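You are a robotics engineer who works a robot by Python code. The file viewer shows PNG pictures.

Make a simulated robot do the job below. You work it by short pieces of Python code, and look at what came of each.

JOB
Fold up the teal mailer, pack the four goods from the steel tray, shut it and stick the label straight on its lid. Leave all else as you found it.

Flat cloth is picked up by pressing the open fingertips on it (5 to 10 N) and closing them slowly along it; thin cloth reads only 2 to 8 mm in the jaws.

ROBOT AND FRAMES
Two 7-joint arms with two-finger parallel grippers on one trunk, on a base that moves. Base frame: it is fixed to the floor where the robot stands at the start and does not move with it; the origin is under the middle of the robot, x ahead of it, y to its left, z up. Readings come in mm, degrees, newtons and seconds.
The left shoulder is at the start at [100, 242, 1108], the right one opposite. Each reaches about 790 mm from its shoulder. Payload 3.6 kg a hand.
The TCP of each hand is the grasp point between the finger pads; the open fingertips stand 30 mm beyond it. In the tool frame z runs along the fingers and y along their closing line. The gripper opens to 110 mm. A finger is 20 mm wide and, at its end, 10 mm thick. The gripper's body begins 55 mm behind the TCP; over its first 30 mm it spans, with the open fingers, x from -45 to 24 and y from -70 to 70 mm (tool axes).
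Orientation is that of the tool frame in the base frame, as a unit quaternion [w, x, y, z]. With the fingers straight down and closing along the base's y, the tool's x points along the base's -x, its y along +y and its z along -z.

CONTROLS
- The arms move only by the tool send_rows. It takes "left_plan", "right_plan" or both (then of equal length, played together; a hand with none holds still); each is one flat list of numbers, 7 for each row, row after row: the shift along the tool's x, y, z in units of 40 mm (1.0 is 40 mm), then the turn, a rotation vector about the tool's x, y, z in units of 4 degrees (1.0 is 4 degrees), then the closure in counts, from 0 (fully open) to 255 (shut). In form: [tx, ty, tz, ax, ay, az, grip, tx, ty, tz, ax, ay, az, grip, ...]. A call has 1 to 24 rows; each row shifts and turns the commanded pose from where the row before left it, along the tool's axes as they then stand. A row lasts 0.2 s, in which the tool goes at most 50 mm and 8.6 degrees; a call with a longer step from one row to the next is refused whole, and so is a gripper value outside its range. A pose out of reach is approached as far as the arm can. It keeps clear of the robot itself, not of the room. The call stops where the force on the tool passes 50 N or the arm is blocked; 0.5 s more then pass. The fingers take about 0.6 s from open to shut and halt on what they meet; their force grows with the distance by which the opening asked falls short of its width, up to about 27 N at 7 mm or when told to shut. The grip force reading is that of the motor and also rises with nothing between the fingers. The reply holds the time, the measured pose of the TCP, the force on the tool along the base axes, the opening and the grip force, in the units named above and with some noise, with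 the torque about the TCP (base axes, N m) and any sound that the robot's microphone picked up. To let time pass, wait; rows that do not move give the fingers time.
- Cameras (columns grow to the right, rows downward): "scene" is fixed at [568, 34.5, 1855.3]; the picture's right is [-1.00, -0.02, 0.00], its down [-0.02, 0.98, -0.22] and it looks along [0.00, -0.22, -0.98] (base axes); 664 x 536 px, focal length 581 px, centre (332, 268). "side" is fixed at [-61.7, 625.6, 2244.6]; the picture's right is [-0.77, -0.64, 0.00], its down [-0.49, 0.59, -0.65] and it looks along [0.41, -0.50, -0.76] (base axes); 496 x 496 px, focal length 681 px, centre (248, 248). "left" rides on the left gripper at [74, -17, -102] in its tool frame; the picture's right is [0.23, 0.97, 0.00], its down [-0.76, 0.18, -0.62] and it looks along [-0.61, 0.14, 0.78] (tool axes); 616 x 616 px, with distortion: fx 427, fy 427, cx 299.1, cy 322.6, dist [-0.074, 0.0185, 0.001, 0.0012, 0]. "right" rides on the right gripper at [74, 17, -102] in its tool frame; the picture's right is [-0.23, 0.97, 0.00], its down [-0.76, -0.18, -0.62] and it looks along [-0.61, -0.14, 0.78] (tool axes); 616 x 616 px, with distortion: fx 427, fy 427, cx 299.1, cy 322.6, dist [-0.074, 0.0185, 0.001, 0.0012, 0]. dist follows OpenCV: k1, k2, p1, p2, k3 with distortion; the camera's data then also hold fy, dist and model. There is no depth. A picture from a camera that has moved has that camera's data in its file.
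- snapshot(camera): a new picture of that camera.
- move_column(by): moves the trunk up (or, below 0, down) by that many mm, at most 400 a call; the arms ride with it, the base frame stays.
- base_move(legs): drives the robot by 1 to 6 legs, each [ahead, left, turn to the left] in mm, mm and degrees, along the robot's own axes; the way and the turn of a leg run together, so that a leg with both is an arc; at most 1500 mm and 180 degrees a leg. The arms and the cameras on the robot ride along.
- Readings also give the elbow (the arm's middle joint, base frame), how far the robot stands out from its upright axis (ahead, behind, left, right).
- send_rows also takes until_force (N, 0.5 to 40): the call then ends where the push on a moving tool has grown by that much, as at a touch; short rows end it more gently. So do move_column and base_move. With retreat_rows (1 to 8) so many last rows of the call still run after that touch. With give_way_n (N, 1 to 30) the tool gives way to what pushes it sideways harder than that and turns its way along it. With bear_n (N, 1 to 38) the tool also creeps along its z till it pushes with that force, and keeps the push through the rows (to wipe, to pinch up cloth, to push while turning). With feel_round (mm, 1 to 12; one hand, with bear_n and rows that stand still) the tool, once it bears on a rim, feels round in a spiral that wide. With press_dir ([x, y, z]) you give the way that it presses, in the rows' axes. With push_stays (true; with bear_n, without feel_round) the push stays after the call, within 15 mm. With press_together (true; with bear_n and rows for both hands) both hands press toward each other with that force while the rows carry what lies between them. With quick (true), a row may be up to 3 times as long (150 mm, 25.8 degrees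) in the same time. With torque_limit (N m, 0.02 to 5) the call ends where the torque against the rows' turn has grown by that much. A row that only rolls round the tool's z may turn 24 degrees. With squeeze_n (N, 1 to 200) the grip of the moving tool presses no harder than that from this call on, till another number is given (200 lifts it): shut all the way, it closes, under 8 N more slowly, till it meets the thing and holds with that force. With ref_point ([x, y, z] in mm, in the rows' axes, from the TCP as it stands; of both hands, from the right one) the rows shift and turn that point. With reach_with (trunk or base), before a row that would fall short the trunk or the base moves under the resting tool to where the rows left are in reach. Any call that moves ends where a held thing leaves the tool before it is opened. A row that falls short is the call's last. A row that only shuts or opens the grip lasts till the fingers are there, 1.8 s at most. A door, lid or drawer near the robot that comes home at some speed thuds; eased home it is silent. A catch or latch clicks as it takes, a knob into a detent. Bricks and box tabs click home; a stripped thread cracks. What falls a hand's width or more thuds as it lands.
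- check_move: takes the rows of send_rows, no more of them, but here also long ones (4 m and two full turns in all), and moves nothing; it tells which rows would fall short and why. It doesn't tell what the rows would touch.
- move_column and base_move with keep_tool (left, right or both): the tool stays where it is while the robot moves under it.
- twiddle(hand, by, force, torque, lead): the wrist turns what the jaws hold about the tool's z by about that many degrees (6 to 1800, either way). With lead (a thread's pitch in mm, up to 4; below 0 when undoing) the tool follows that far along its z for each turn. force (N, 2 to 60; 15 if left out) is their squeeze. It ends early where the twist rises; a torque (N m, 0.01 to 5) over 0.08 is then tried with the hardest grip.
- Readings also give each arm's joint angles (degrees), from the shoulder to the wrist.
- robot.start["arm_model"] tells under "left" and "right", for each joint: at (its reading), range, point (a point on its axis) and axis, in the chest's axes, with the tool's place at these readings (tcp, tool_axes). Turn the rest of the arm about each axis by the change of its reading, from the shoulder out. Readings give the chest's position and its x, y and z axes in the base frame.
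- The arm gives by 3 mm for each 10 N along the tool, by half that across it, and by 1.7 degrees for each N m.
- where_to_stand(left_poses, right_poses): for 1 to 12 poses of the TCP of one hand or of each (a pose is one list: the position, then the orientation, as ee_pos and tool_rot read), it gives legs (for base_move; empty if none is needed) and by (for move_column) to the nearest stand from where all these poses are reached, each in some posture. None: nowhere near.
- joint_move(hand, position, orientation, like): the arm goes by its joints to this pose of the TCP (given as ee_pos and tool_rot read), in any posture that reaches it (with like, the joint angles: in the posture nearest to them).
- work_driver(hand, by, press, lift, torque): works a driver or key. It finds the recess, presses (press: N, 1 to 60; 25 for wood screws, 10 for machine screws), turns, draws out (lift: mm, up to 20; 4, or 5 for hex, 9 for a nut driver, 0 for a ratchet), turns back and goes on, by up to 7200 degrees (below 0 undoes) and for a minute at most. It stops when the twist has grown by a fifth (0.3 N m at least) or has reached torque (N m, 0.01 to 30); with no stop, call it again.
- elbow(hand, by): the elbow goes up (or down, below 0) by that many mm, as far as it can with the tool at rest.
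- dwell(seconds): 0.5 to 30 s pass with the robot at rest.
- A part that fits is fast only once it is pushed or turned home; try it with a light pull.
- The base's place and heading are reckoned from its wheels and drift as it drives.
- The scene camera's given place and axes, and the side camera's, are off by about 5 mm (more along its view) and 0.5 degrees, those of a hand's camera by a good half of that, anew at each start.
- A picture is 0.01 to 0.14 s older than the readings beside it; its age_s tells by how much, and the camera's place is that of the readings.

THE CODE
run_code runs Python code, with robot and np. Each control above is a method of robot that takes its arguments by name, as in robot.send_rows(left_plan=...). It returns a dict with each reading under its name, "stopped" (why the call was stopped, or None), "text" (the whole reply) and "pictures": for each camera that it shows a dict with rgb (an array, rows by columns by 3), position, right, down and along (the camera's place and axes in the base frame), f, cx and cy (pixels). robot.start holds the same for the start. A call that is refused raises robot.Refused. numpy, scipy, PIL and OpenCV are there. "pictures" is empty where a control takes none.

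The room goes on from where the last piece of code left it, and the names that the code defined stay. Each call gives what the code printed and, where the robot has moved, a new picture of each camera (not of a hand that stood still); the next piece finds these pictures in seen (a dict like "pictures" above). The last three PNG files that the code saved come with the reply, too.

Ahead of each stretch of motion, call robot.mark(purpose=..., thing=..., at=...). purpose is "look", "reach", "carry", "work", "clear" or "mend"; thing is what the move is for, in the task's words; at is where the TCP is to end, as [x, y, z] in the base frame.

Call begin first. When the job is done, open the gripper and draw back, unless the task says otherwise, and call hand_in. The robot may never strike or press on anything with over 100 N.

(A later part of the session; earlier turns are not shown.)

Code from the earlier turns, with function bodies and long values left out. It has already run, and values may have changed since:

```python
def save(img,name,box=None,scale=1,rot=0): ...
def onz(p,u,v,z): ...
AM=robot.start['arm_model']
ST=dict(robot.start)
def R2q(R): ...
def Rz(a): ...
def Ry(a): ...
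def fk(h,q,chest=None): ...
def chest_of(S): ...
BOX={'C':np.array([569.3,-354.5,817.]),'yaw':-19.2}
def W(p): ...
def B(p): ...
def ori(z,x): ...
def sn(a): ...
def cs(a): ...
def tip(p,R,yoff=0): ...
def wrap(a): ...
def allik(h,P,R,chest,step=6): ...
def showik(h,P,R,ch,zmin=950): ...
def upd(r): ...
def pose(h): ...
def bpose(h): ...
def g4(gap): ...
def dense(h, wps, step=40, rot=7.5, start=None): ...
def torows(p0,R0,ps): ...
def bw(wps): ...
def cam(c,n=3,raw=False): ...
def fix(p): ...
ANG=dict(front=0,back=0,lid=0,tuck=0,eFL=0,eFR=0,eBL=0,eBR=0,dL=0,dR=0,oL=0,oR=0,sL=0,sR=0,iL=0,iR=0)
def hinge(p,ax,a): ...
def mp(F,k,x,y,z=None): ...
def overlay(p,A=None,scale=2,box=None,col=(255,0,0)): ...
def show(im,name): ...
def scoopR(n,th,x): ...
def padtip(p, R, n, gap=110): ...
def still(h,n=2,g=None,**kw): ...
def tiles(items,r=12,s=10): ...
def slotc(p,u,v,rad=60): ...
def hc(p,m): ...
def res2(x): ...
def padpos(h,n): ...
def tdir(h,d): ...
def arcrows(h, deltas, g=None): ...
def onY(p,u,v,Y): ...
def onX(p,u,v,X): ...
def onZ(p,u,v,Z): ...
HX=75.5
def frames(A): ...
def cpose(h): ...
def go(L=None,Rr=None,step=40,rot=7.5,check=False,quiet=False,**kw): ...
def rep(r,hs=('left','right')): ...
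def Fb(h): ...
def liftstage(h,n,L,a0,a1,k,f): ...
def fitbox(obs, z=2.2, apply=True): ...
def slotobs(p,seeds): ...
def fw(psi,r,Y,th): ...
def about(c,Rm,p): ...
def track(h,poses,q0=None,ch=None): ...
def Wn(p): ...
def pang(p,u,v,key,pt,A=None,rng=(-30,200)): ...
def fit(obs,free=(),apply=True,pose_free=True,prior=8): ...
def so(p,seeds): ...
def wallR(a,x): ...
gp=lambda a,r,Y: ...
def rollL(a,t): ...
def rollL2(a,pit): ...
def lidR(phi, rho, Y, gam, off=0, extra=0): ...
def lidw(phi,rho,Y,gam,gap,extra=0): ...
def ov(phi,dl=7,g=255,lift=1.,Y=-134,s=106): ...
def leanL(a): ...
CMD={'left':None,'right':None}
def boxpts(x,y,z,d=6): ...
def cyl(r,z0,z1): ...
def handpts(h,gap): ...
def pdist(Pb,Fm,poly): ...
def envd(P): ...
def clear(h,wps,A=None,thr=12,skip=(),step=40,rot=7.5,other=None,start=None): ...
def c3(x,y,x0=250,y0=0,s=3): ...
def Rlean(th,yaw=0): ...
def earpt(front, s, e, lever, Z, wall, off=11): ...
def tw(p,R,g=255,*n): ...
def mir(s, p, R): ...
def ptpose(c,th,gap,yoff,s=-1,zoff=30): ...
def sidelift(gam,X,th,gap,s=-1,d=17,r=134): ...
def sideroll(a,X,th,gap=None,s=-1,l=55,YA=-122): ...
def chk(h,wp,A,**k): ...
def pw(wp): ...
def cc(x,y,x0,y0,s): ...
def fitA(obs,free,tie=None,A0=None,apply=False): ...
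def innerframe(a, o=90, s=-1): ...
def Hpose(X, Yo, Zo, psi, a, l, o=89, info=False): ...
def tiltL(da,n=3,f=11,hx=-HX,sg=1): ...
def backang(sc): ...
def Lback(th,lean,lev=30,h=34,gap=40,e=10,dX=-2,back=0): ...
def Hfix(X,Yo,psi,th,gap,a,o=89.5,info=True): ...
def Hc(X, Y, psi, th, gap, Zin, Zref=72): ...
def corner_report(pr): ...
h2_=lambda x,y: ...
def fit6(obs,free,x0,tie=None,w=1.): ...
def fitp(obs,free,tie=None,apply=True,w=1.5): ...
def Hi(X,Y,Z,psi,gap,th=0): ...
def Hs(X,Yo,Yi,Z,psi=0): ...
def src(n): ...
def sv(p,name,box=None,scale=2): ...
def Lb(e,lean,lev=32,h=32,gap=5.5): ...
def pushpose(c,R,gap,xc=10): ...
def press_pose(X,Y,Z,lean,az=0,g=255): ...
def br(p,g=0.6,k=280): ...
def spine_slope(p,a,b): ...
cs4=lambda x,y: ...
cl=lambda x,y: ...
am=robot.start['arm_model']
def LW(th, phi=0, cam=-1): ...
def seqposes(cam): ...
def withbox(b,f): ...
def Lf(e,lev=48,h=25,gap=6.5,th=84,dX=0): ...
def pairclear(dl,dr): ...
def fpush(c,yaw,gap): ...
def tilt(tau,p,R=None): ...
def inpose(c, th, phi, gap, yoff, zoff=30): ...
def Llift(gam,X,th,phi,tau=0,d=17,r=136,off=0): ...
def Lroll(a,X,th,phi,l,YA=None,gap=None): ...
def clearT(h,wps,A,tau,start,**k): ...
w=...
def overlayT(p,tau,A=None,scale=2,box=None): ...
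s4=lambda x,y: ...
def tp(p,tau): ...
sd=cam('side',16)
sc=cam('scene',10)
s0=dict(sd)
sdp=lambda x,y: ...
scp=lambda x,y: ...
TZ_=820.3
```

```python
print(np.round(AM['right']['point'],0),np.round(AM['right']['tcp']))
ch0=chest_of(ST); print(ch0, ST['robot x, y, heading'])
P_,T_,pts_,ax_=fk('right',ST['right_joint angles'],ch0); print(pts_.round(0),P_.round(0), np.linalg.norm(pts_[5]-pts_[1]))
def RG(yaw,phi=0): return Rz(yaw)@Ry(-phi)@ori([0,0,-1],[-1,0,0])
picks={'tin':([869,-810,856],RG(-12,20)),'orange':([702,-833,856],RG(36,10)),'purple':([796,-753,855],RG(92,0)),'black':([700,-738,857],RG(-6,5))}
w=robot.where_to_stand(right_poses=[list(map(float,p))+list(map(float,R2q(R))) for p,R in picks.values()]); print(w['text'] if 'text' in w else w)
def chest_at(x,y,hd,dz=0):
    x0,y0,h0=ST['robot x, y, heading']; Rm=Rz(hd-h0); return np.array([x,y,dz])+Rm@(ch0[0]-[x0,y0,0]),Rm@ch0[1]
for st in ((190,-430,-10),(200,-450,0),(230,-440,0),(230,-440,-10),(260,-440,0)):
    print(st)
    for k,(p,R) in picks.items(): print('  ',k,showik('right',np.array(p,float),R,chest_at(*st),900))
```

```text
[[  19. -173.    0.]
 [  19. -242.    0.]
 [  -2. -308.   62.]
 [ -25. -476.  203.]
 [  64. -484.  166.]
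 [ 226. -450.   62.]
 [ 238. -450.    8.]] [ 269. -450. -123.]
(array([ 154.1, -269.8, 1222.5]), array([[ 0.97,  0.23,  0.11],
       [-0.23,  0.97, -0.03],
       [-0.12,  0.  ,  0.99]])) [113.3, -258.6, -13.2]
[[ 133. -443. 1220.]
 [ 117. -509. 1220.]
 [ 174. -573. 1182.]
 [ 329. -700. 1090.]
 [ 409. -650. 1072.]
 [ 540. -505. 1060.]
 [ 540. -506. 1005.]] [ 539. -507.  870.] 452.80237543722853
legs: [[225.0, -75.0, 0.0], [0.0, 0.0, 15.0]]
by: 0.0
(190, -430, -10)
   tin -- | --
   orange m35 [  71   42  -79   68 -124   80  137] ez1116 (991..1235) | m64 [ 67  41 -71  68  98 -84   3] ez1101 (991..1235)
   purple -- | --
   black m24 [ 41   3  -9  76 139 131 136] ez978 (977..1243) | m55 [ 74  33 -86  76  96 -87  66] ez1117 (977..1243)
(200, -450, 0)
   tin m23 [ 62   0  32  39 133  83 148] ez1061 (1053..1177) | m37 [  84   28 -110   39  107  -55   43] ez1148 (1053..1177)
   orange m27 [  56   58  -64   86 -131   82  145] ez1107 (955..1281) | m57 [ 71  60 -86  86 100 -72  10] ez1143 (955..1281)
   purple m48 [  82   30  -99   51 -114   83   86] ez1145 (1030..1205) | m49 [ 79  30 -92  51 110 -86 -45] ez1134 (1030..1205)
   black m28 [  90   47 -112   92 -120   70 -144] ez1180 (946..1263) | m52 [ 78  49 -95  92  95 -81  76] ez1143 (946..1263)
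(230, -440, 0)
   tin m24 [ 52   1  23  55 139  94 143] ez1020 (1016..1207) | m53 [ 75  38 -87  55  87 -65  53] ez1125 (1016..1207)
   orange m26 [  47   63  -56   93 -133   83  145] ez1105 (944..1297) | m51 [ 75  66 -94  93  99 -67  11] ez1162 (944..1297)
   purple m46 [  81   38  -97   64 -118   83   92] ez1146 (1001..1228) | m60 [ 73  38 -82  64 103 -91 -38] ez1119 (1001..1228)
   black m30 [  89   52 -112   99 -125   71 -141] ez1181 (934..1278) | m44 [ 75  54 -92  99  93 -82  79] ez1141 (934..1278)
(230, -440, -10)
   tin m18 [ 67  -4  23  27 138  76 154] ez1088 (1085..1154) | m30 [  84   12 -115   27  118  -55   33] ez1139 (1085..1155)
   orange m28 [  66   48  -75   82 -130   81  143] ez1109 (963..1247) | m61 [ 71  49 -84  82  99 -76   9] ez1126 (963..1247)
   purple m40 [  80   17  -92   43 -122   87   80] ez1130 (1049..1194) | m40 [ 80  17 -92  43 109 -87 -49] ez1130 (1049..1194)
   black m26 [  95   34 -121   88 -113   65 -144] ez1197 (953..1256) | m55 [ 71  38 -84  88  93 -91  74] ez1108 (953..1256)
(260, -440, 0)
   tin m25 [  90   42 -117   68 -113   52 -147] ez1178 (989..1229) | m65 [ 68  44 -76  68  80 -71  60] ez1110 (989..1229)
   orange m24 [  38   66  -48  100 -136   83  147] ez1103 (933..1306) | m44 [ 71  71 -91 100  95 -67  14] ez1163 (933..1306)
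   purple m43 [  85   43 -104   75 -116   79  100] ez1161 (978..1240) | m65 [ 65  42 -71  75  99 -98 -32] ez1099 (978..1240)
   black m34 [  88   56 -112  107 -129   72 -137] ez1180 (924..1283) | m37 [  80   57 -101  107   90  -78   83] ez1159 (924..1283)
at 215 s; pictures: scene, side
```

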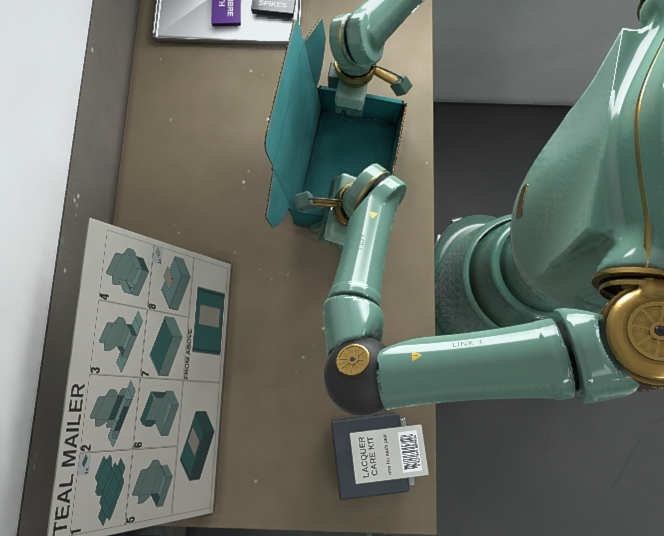

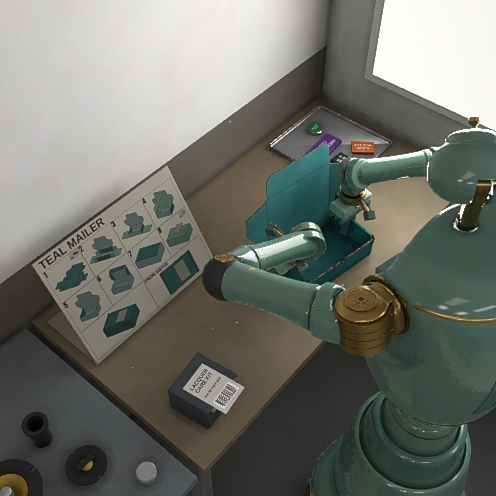

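```python
def lidframe(lam,back=None):
    b=ANG['back'] if back is None else back
    H=np.array([HX+74*cs(b),0,.5+74*sn(b)]); return H,np.array([-sn(lam),0,cs(lam)]),np.array([-cs(lam),0,-sn(lam)])
def flap_pose(sg,e,lam,gap=0,st=95,d=52,beta=4,back=None):
    H,s,dd=lidframe(lam,back); Y=np.array([0,sg,0.]); f=Y*cs(e)+dd*sn(e)
    R=ori(-s*cs(beta)-f*sn(beta),f); return tip(H+109.5*Y+st*s+d*f,R),R,g4(gap)
def tuck_pose(sg,t,lam,gap=0,l=41,ins=15,back=None,out=0):
    H,s,dd=lidframe(lam,back); u=s*cs(t)+dd*sn(t); R=ori([0,-sg,0],-u)
    return tip(H+149.5*s+l*u+np.array([0,sg*(104.5-ins+out),0]),R),R,g4(gap)
old=dict(BOX)
for D in (450,490,530):
    st=(205,-435,0); ch=chest_at(*st); BOX['C']=np.array([205+D,-435,821.3]); BOX['yaw']=0; print('--- D',D)
    for nm,w in (('hover',flap_pose(-1,0,-5.5,st=150)),('e0',flap_pose(-1,0,-5.5)),('e97',flap_pose(-1,97,-5.5)),('l25',flap_pose(-1,97,25)),('l48',flap_pose(-1,97,48))):
        print('R',nm,showik('right',W(w[0]),w[1],ch,900),'wrist',(W(w[0])-190*w[1][:,2]).round(0))
    for nm,w in (('t0',tuck_pose(1,0,38)),('t50',tuck_pose(1,50,42)),('t99',tuck_pose(1,99,55)),('in',tuck_pose(1,99,68))):
        print('L',nm,showik('left',W(w[0]),w[1],ch,900),w[0].round(0))
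BOX.update(old)
```

```text
--- D 450
R hover m49 [ 106   28  -98   75 -110  109  101] ez1263 (1167..1373) | m28 [  90   27  -71   75  136 -133    7] ez1197 (1153..1352) wrist [ 771. -612. 1263.]
R e0 m48 [  97   29  -94   77 -116  106  104] ez1222 (1139..1342) | m36 [  85   28  -73   77  127 -124    1] ez1171 (1097..1342) wrist [ 766. -612. 1209.]
R e97 m35 [ 108   24 -106   93 -108   95 -136] ez1269 (1129..1383) | m38 [  89   25  -81   93  126 -120  114] ez1187 (1111..1383) wrist [ 700. -536. 1215.]
R l25 m19 [ 117   23 -126  128 -144   78  -81] ez1308 (933..1398) | m30 [ 107   28 -115  128   82  -90  141] ez1260 (933..1398) wrist [ 542. -536. 1152.]
R l48 m30 [  58   33  -92  134  134  126 -126] ez1046 (909..1223) | m30 [  52   33  -86  134   40 -126  137] ez1026 (907..1293) wrist [ 458. -536. 1056.]
L t0 m35 [  18   13    2  108 -110  106   48] ez928 (922..1293) | m26 [  18   13    2  108  137 -106  -65] ez928 (922..1233) [-36. 120. 224.]
L t50 m35 [  11   16    0  109 -107  103  -12] ez923 (912..1217) | m26 [  11   11    4  109  137 -109 -123] ez917 (912..1217) [-60. 120. 184.]
L t99 m44 [ 10  25 -10  99 -94  91 -84] ez936 (910..1185) | m24 [  80   53 -122   99 -139  -59   72] ez1144 (910..1185) [-60. 120. 123.]
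L in m49 [   9   28  -17   94  -87   87 -104] ez943 (909..1148) | m27 [   7   11    1   94  137 -110  143] ez914 (909..1159) [-67. 120.  90.]
--- D 490
R hover m44 [ 103   21  -94   59 -115  115   90] ez1252 (1190..1339) | m30 [  94   20  -75   59  133 -129   -5] ez1214 (1159..1321) wrist [ 811. -612. 1263.]
R e0 m45 [  99   22  -96   62 -113  106   95] ez1227 (1109..1318) | m38 [  86   21  -71   62  124 -125   -7] ez1173 (1109..1309) wrist [ 806. -612. 1209.]
R e97 m28 [ 111   19 -114   81  -98   90 -143] ez1286 (1101..1366) | m39 [  88   21  -77   81  124 -123  108] ez1180 (1101..1366) wrist [ 740. -536. 1215.]
R l25 m22 [ 114   25 -122  119 -142   77  -90] ez1290 (943..1382) | m30 [ 109   27 -117  119   82  -83  132] ez1267 (943..1382) wrist [ 582. -536. 1152.]
R l48 m29 [  40   30  -68  128  134  115 -141] ez987 (910..1181) | m30 [  64   33  -92  128   42 -116  138] ez1068 (908..1224) wrist [ 498. -536. 1056.]
L t0 m44 [ 26  24 -10  99 -95  92  48] ez957 (935..1277) | m27 [  25    6    7   99  137 -117  -60] ez935 (935..1277) [-36. 120. 224.]
L t50 m44 [ 19  22  -7 100 -98  95 -12] ez941 (922..1217) | m27 [  18    8    5  100  137 -114 -122] ez924 (922..1217) [-60. 120. 184.]
L t99 m53 [ 21  32 -25  90 -79  82 -87] ez965 (919..1183) | m25 [  81   48 -122   90 -137  -64   78] ez1144 (919..1183) [-60. 120. 123.]
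L in m58 [  25   38  -38   86  -65   75 -109] ez983 (916..1157) | m26 [  15    8    3   86  136 -114  145] ez919 (916..1157) [-67. 120.  90.]
--- D 530
R hover m32 [ 105    9 -105   34 -105  113   77] ez1258 (1183..1293) | m32 [  97    9  -75   34  129 -127  -20] ez1228 (1183..1288) wrist [ 851. -612. 1263.]
R e0 m35 [  95   12  -88   40 -123  113   80] ez1212 (1139..1273) | m35 [  93   12  -82   40  127 -116  -24] ez1204 (1139..1271) wrist [ 846. -612. 1209.]
R e97 m19 [ 113   12 -122   67  -87   87 -153] ez1293 (1107..1334) | m39 [  91   16  -81   67  123 -119   97] ez1194 (1107..1334) wrist [ 780. -536. 1215.]
R l25 m24 [ 110   26 -118  111 -140   76  -99] ez1272 (957..1377) | m33 [ 105   28 -112  111   83  -82  123] ez1250 (957..1377) wrist [ 622. -536. 1152.]
R l48 m24 [  35   25  -57  121  139  107 -147] ez969 (917..1154) | m30 [  74   32  -99  121   44 -106  138] ez1109 (912..1275) wrist [ 538. -536. 1056.]
L t0 m55 [ 39  36 -31  89 -72  78  42] ez1011 (952..1245) | m27 [  32    8    4   89  136 -115  -66] ez953 (952..1245) [-36. 120. 224.]
L t50 m54 [ 31  34 -27  90 -76  80 -16] ez988 (936..1227) | m28 [  26    6    6   90  136 -118 -122] ez936 (936..1227) [-60. 120. 184.]
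L t99 m64 [ 42  42 -56  80 -48  71 -99] ez1027 (933..1177) | m25 [  82   42 -122   80 -134  -70   84] ez1142 (933..1177) [-60. 120. 123.]
L in m58 [  33   35  -43   75  -62   79 -112] ez992 (930..1153) | m27 [  23    9    0   75  136 -113  142] ez932 (930..1153) [-67. 120.  90.]
at 215 s; pictures: none, as the robot has not moved
```

```python
CMD['left']=None
pb,Rb=bpose('left')
rx,ry,rh=ST['robot x, y, heading']
BOX1=dict(C=np.array([rx,ry,821.3])+Rz(rh)@[490,0,0],yaw=rh)
Lw=withbox(BOX1,lambda: bw([(np.array([-40,215,235.]),Rz(120)@leanL(6),g4(26))]))
L1=bw([(pb+[0,0,12],Rb,g4(24),2),(pb+[0,0,85],Rb,g4(26),2)])+Lw
prb,Rrb=B(cpose('right')[0]),Rz(-BOX['yaw'])@cpose('right')[1]
R1=bw([(prb,Rrb,255,5)])+withbox(BOX1,lambda: bw([(prb+[0,0,0.5],Rrb,255,5)]))
dl=dense('left',L1,40,7.5,start=cpose('left')); dr=dense('right',R1,40,7.5,start=cpose('right')); print(len(dl),pairclear(dl,dr))
clear('left',L1,ANG,thr=20,skip=('oL','sL','iL','eFL','eBL','base'))
go(L=L1,Rr=R1,check=True)
robot.mark(purpose='clear',thing='mailer left side wall',at=list(map(float,L1[-1][0])))
r=go(L=L1,Rr=R1,squeeze_n=200)
BOX.update(BOX1)
sc=cam('scene',4); pl=cam('left',4); show(overlay(sc,scale=4,box=(200,10,440,300)),'a.png'); save(br(pl),'b.png',None,2)
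```

```text
9 [112, 112, 112, 114, 139, 156, 174, 193, 213, 209]
left 9 rows; near: {'f+:table': (17.8, 1), 'f-:table': (17.8, 1), 'cam:lid': (17.9, 1), 'cam:dL': (16.7, 1)}
10 rows: every row is in reach
t 217.8 stopped: None
left Btcp [ 11.  242.6 223.9] tip [ 14.4 244.3 194.1] z [ 0.11  0.06 -0.99] x [0.89 0.44 0.13] F [ 0.3 -0.   0.6] M [-0.    0.01  0.  ] gap 25.8 0.0 q [ 109   48 -103  116  120 -102  -51]
right Btcp [ 46.4 -90.1  48.7] tip [ 46.2 -90.3  18.7] z [-0.01 -0.01 -1.  ] x [-1.    0.05  0.01] F [-0.2 -0.  -0.8] M [0.05 0.06 0.  ] gap 9.0 27.0 q [  70   24  -80   84   99 -105   91]
  > stops so far: 1, the hardest at 54 N
at 218 s; pictures: scene, right, left, side, a.png, b.png
```

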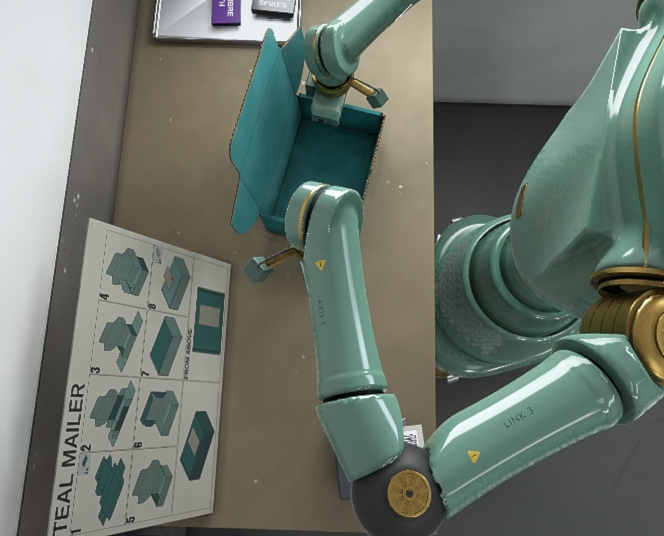

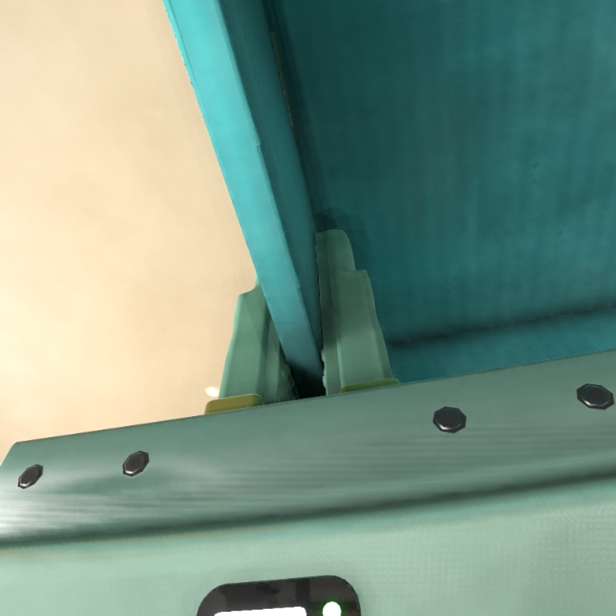

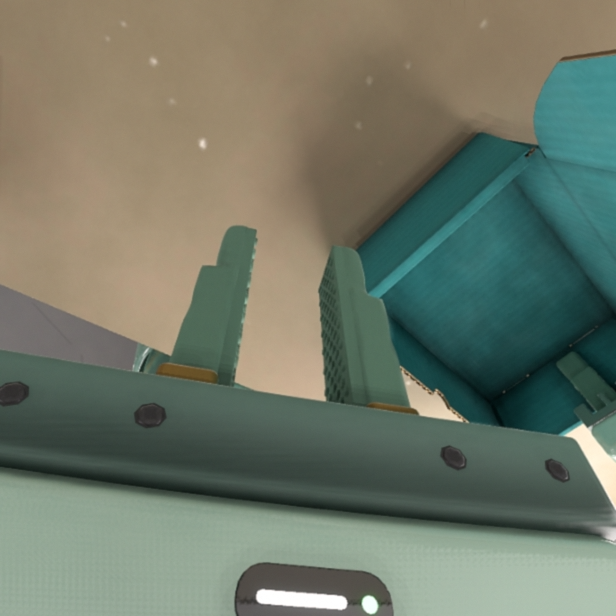

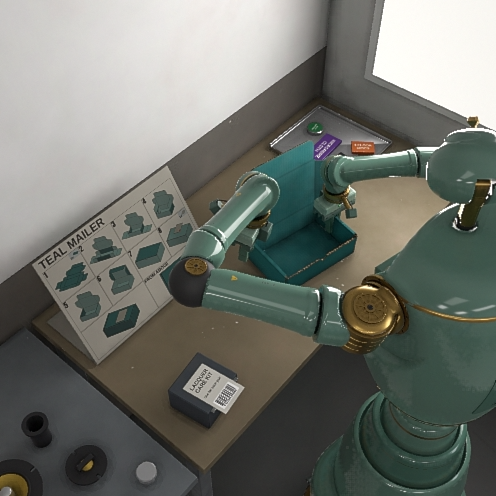

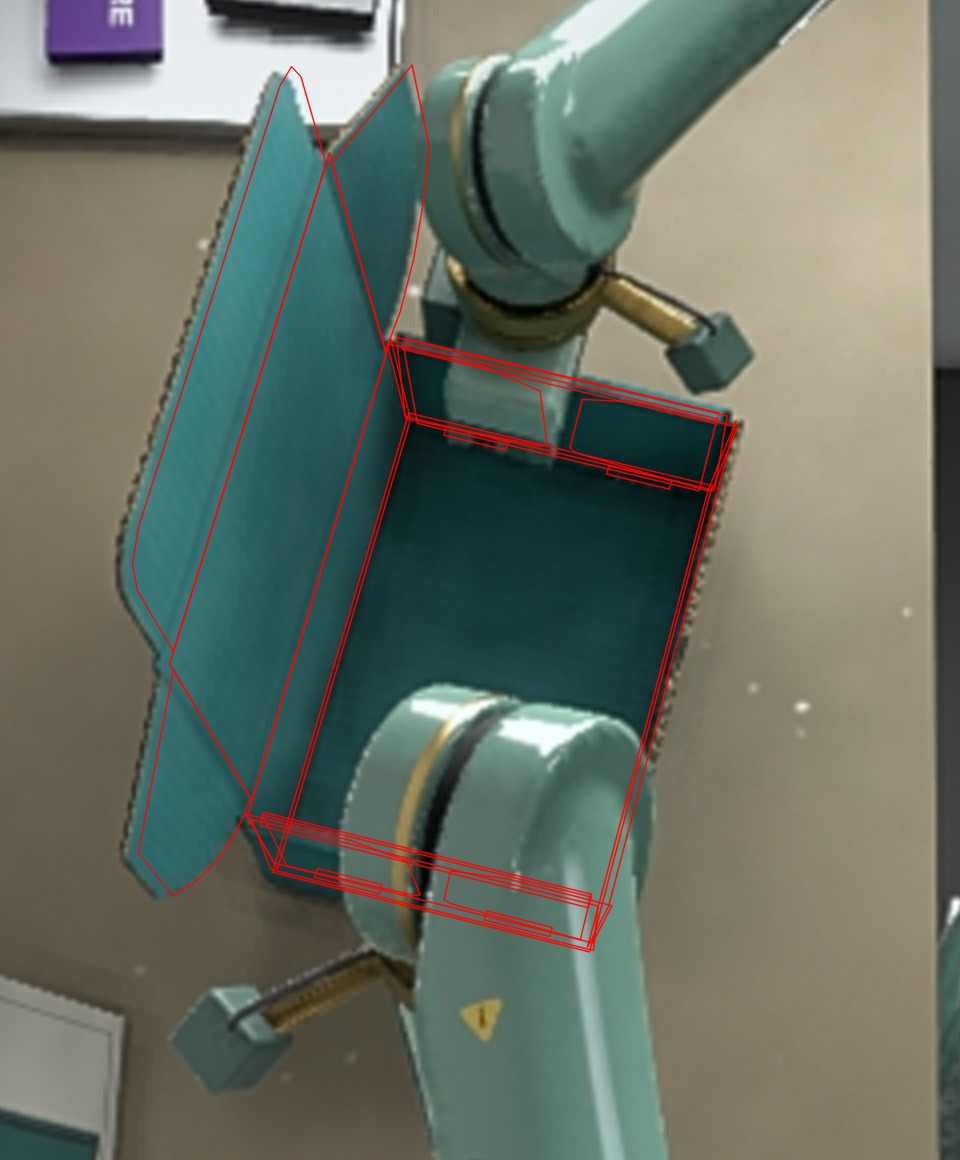

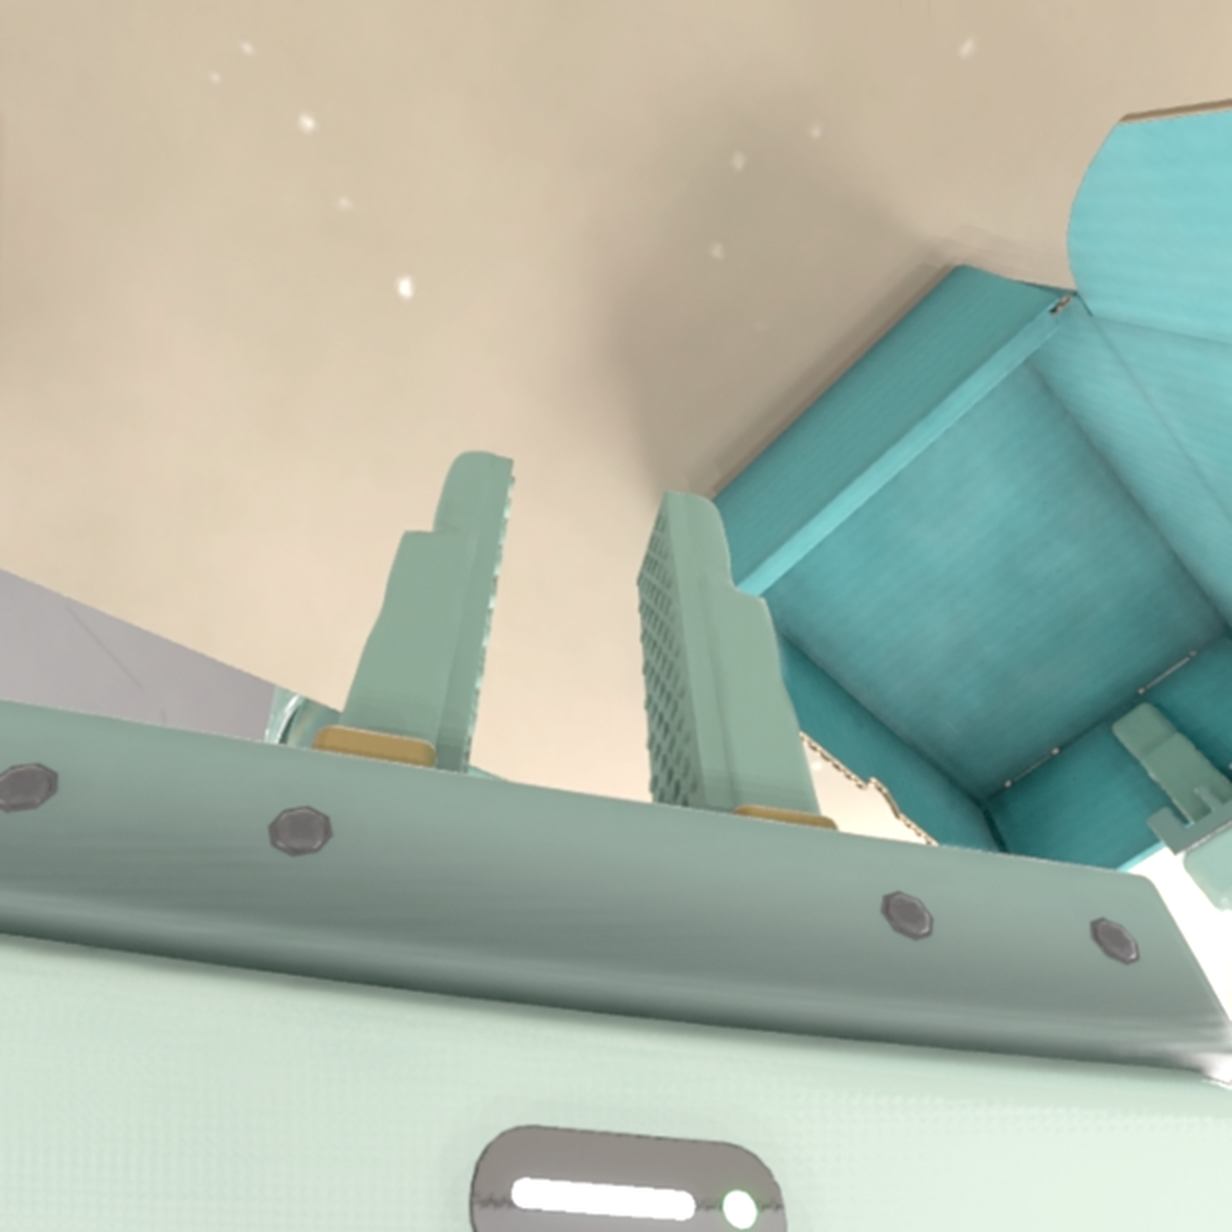

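```python
print(ST['stands out'])
prb,Rrb=bpose('right'); rel=(prb.copy(),Rrb.copy())
robot.mark(purpose='carry',thing='mailer',at=[709.,-551.,870.])
r=upd(robot.base_move(legs=[[111,-165,13.2]])); CMD['left']=CMD['right']=None
print(r['stopped'],ST['robot x, y, heading'],ST['stands out'])
p,R=pose('right'); Rw=R@Rrb.T; BOX['yaw']=float(np.degrees(np.arctan2(Rw[1,0],Rw[0,0]))); c=p-Rz(BOX['yaw'])@prb; BOX['C']=np.array([c[0],c[1],821.3]); print(BOX)
rep(r)
sc=cam('scene',4); pl=cam('left',4); sd=cam('side',4); show(overlay(sc,scale=4,box=(160,0,400,280)),'a.png'); show(overlay(pl),'b.png'); show(overlay(sd,scale=6,box=(230,100,420,290)),'c.png')
```

```text
[559.0, 304.0, 523.0, 412.0]
None [201.1, -427.9, -0.5] [559.0, 296.0, 522.0, 412.0]
{'C': array([ 692.75, -432.36,  821.3 ]), 'yaw': -0.44677463631602876}
t 220.1 stopped: None
left Btcp [-40.1 214.7 223.4] tip [-36.8 216.7 193.6] z [ 0.11  0.06 -0.99] x [0.86 0.49 0.13] F [ 0.2 -0.2 -0.2] M [ 0.03 -0.03  0.01] gap 25.8 0.0 q [ 109   48 -103  116  120 -102  -51]
right Btcp [  12.7 -115.4   48. ] tip [  12.6 -115.6   18. ] z [-0.01 -0.   -1.  ] x [-1.    0.    0.01] F [-0.6  0.3 -0.3] M [ 0.09 -0.01  0.06] gap 9.0 27.1 q [  70   24  -80   83   99 -105   91]
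  > stops so far: 1, the hardest at 54 N
at 220 s; pictures: scene, right, left, side, a.png, b.png, c.png
```

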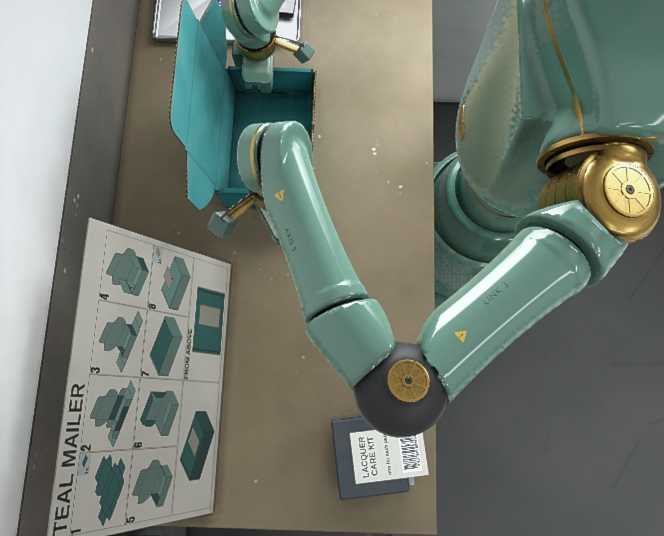

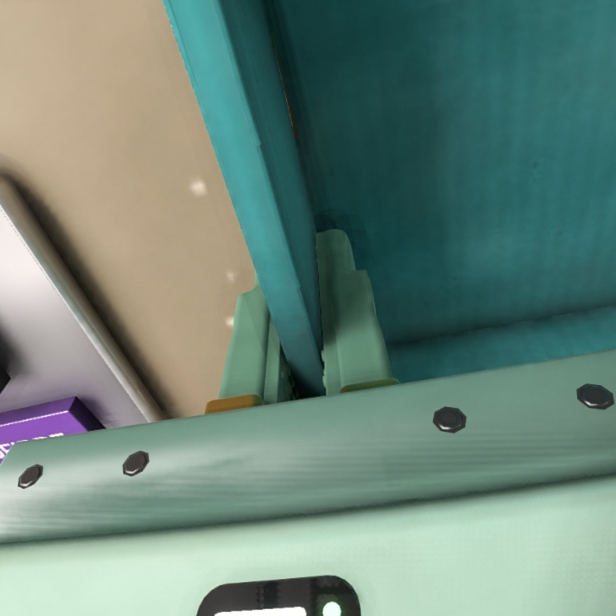

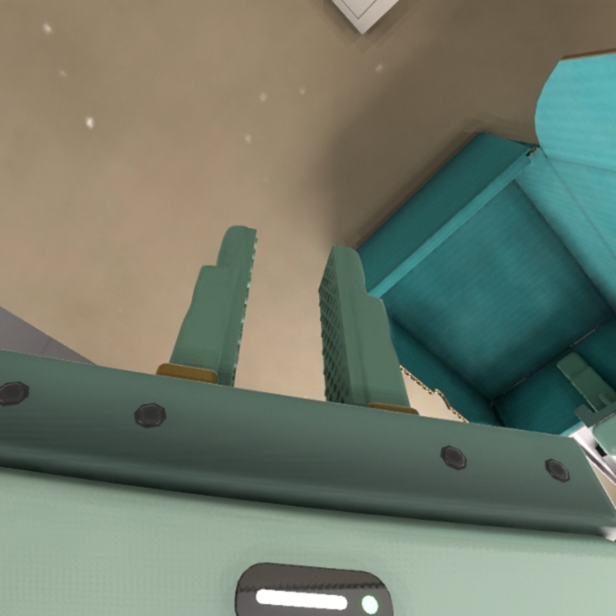

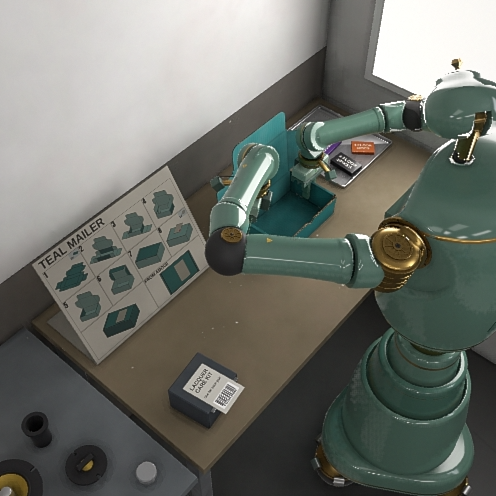

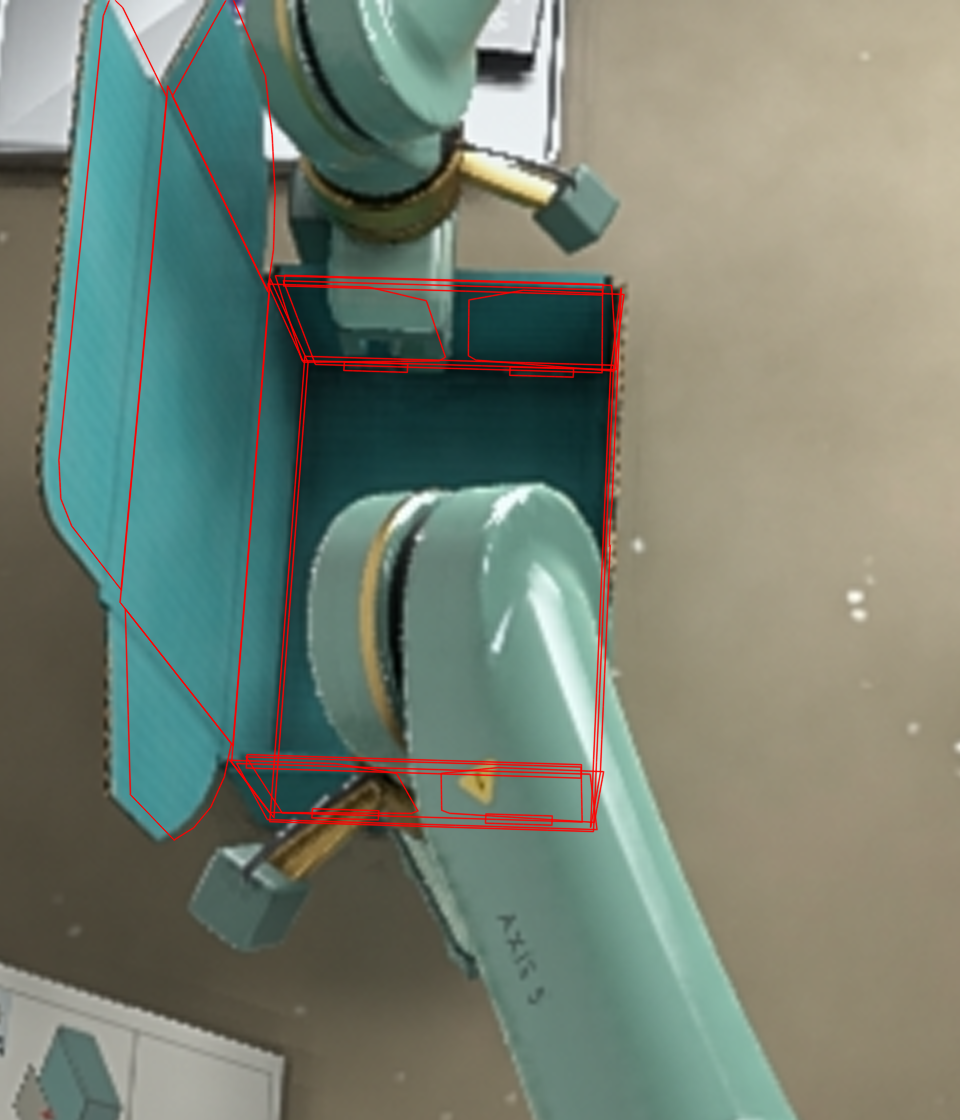

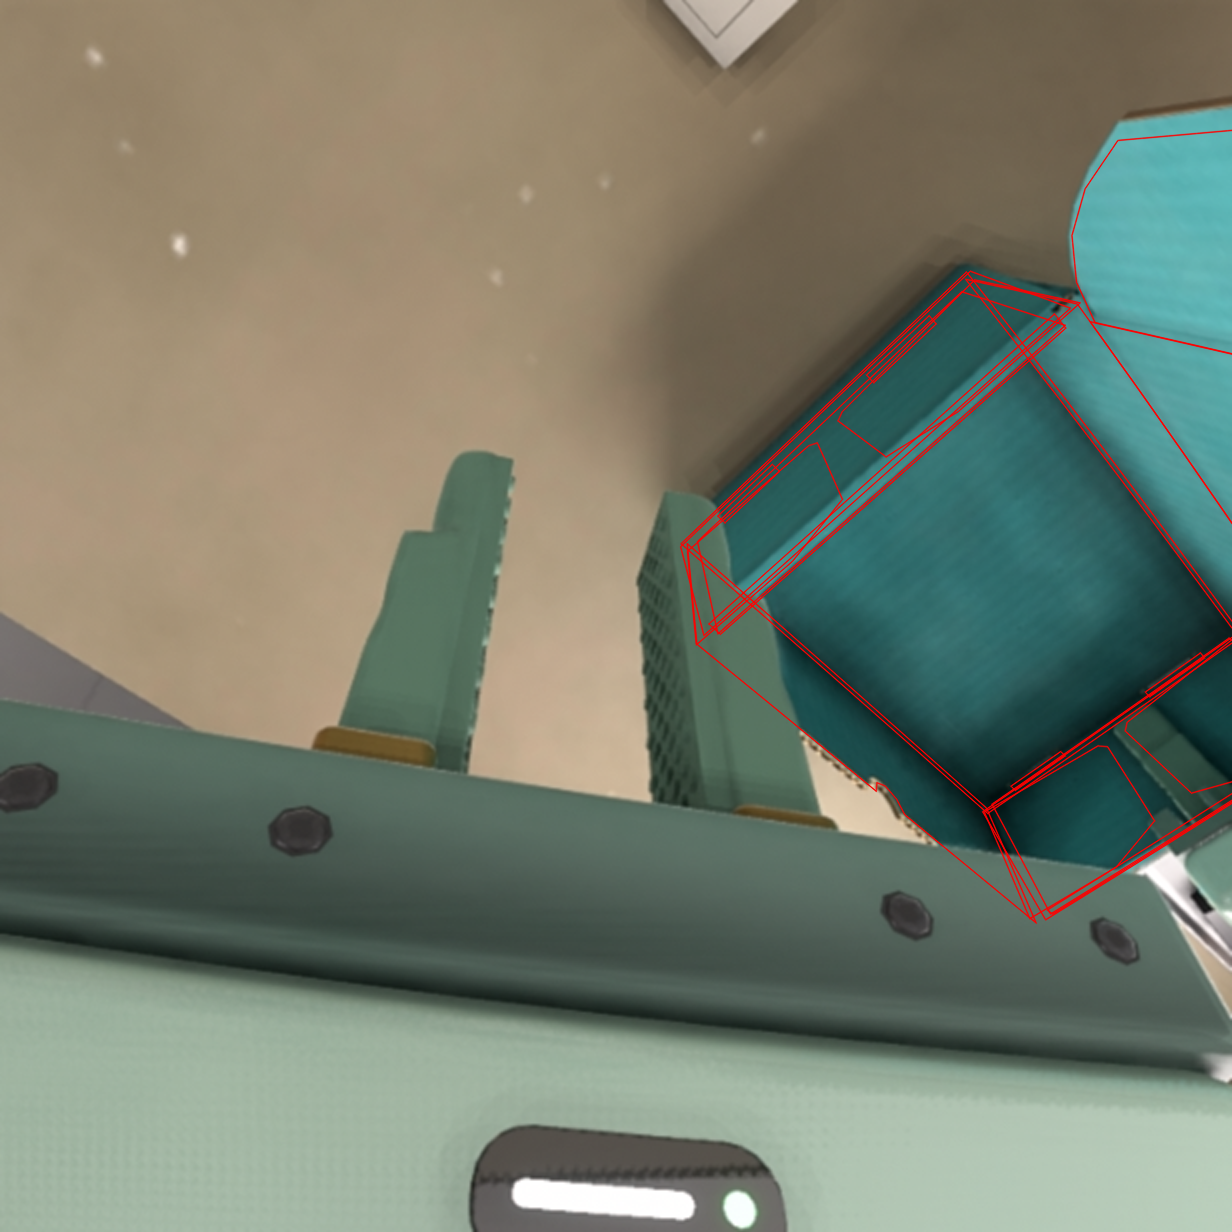

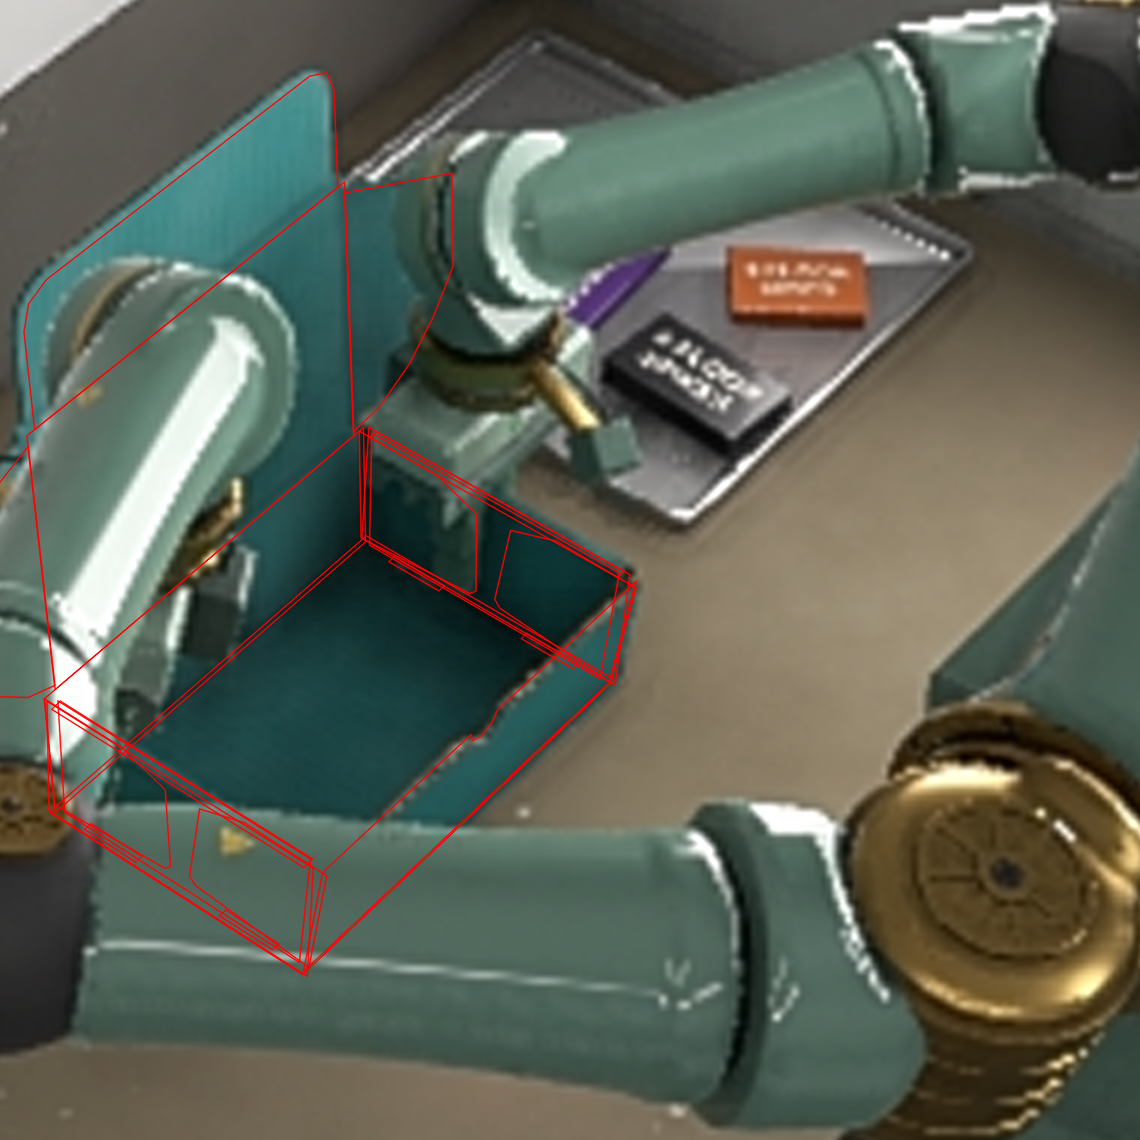

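```python
ANG.update(back=85,lid=-1.5,dR=8)
p,R=pose('right')
Rt=RG(-12,20)
wp=[(p+[0,0,8],R,g4(26),1),(p+[0,-2,85],R,g4(30),2),(np.array([722,-695,975.]),RG(-5,8),g4(60)),(np.array([846,-805,925.]),Rt,g4(74))]
clear('right',wp,ANG,thr=25,skip=('oR','sR','iR','eFR','eBR','base'),other=True)
go(Rr=wp,check=True)
robot.mark(purpose='reach',thing='green tin',at=[869.,-810.,856.])
r=go(Rr=wp,step=45); print(ST['stands out'],ST['right_elbow'])
pr=cam('right',5); pl=cam('left',4); sc=cam('scene',4); save(pr['rgb'],'a.png',None,2); show(overlay(pl),'b.png')
```

```text
right 12 rows; near: {'body:dR': (23.0, 1), 'wrist:dR': (24.8, 1)}
12 rows: every row is in reach
t 223.5 stopped: None
right Btcp [ 151.6 -372.   107. ] tip [ 161.5 -374.2   78.8] z [ 0.33 -0.07 -0.94] x [-0.92  0.19 -0.34] F [0.6 0.2 0.3] M [-0.    0.02  0.01] gap 73.9 0.2 q [ 72  41 -66  63  84 -84  57]
  > stops so far: 1, the hardest at 54 N
[670.0, 296.0, 523.0, 497.0] [495.4, -856.3, 1130.0]
at 224 s; pictures: scene, right, side, a.png, b.png
```

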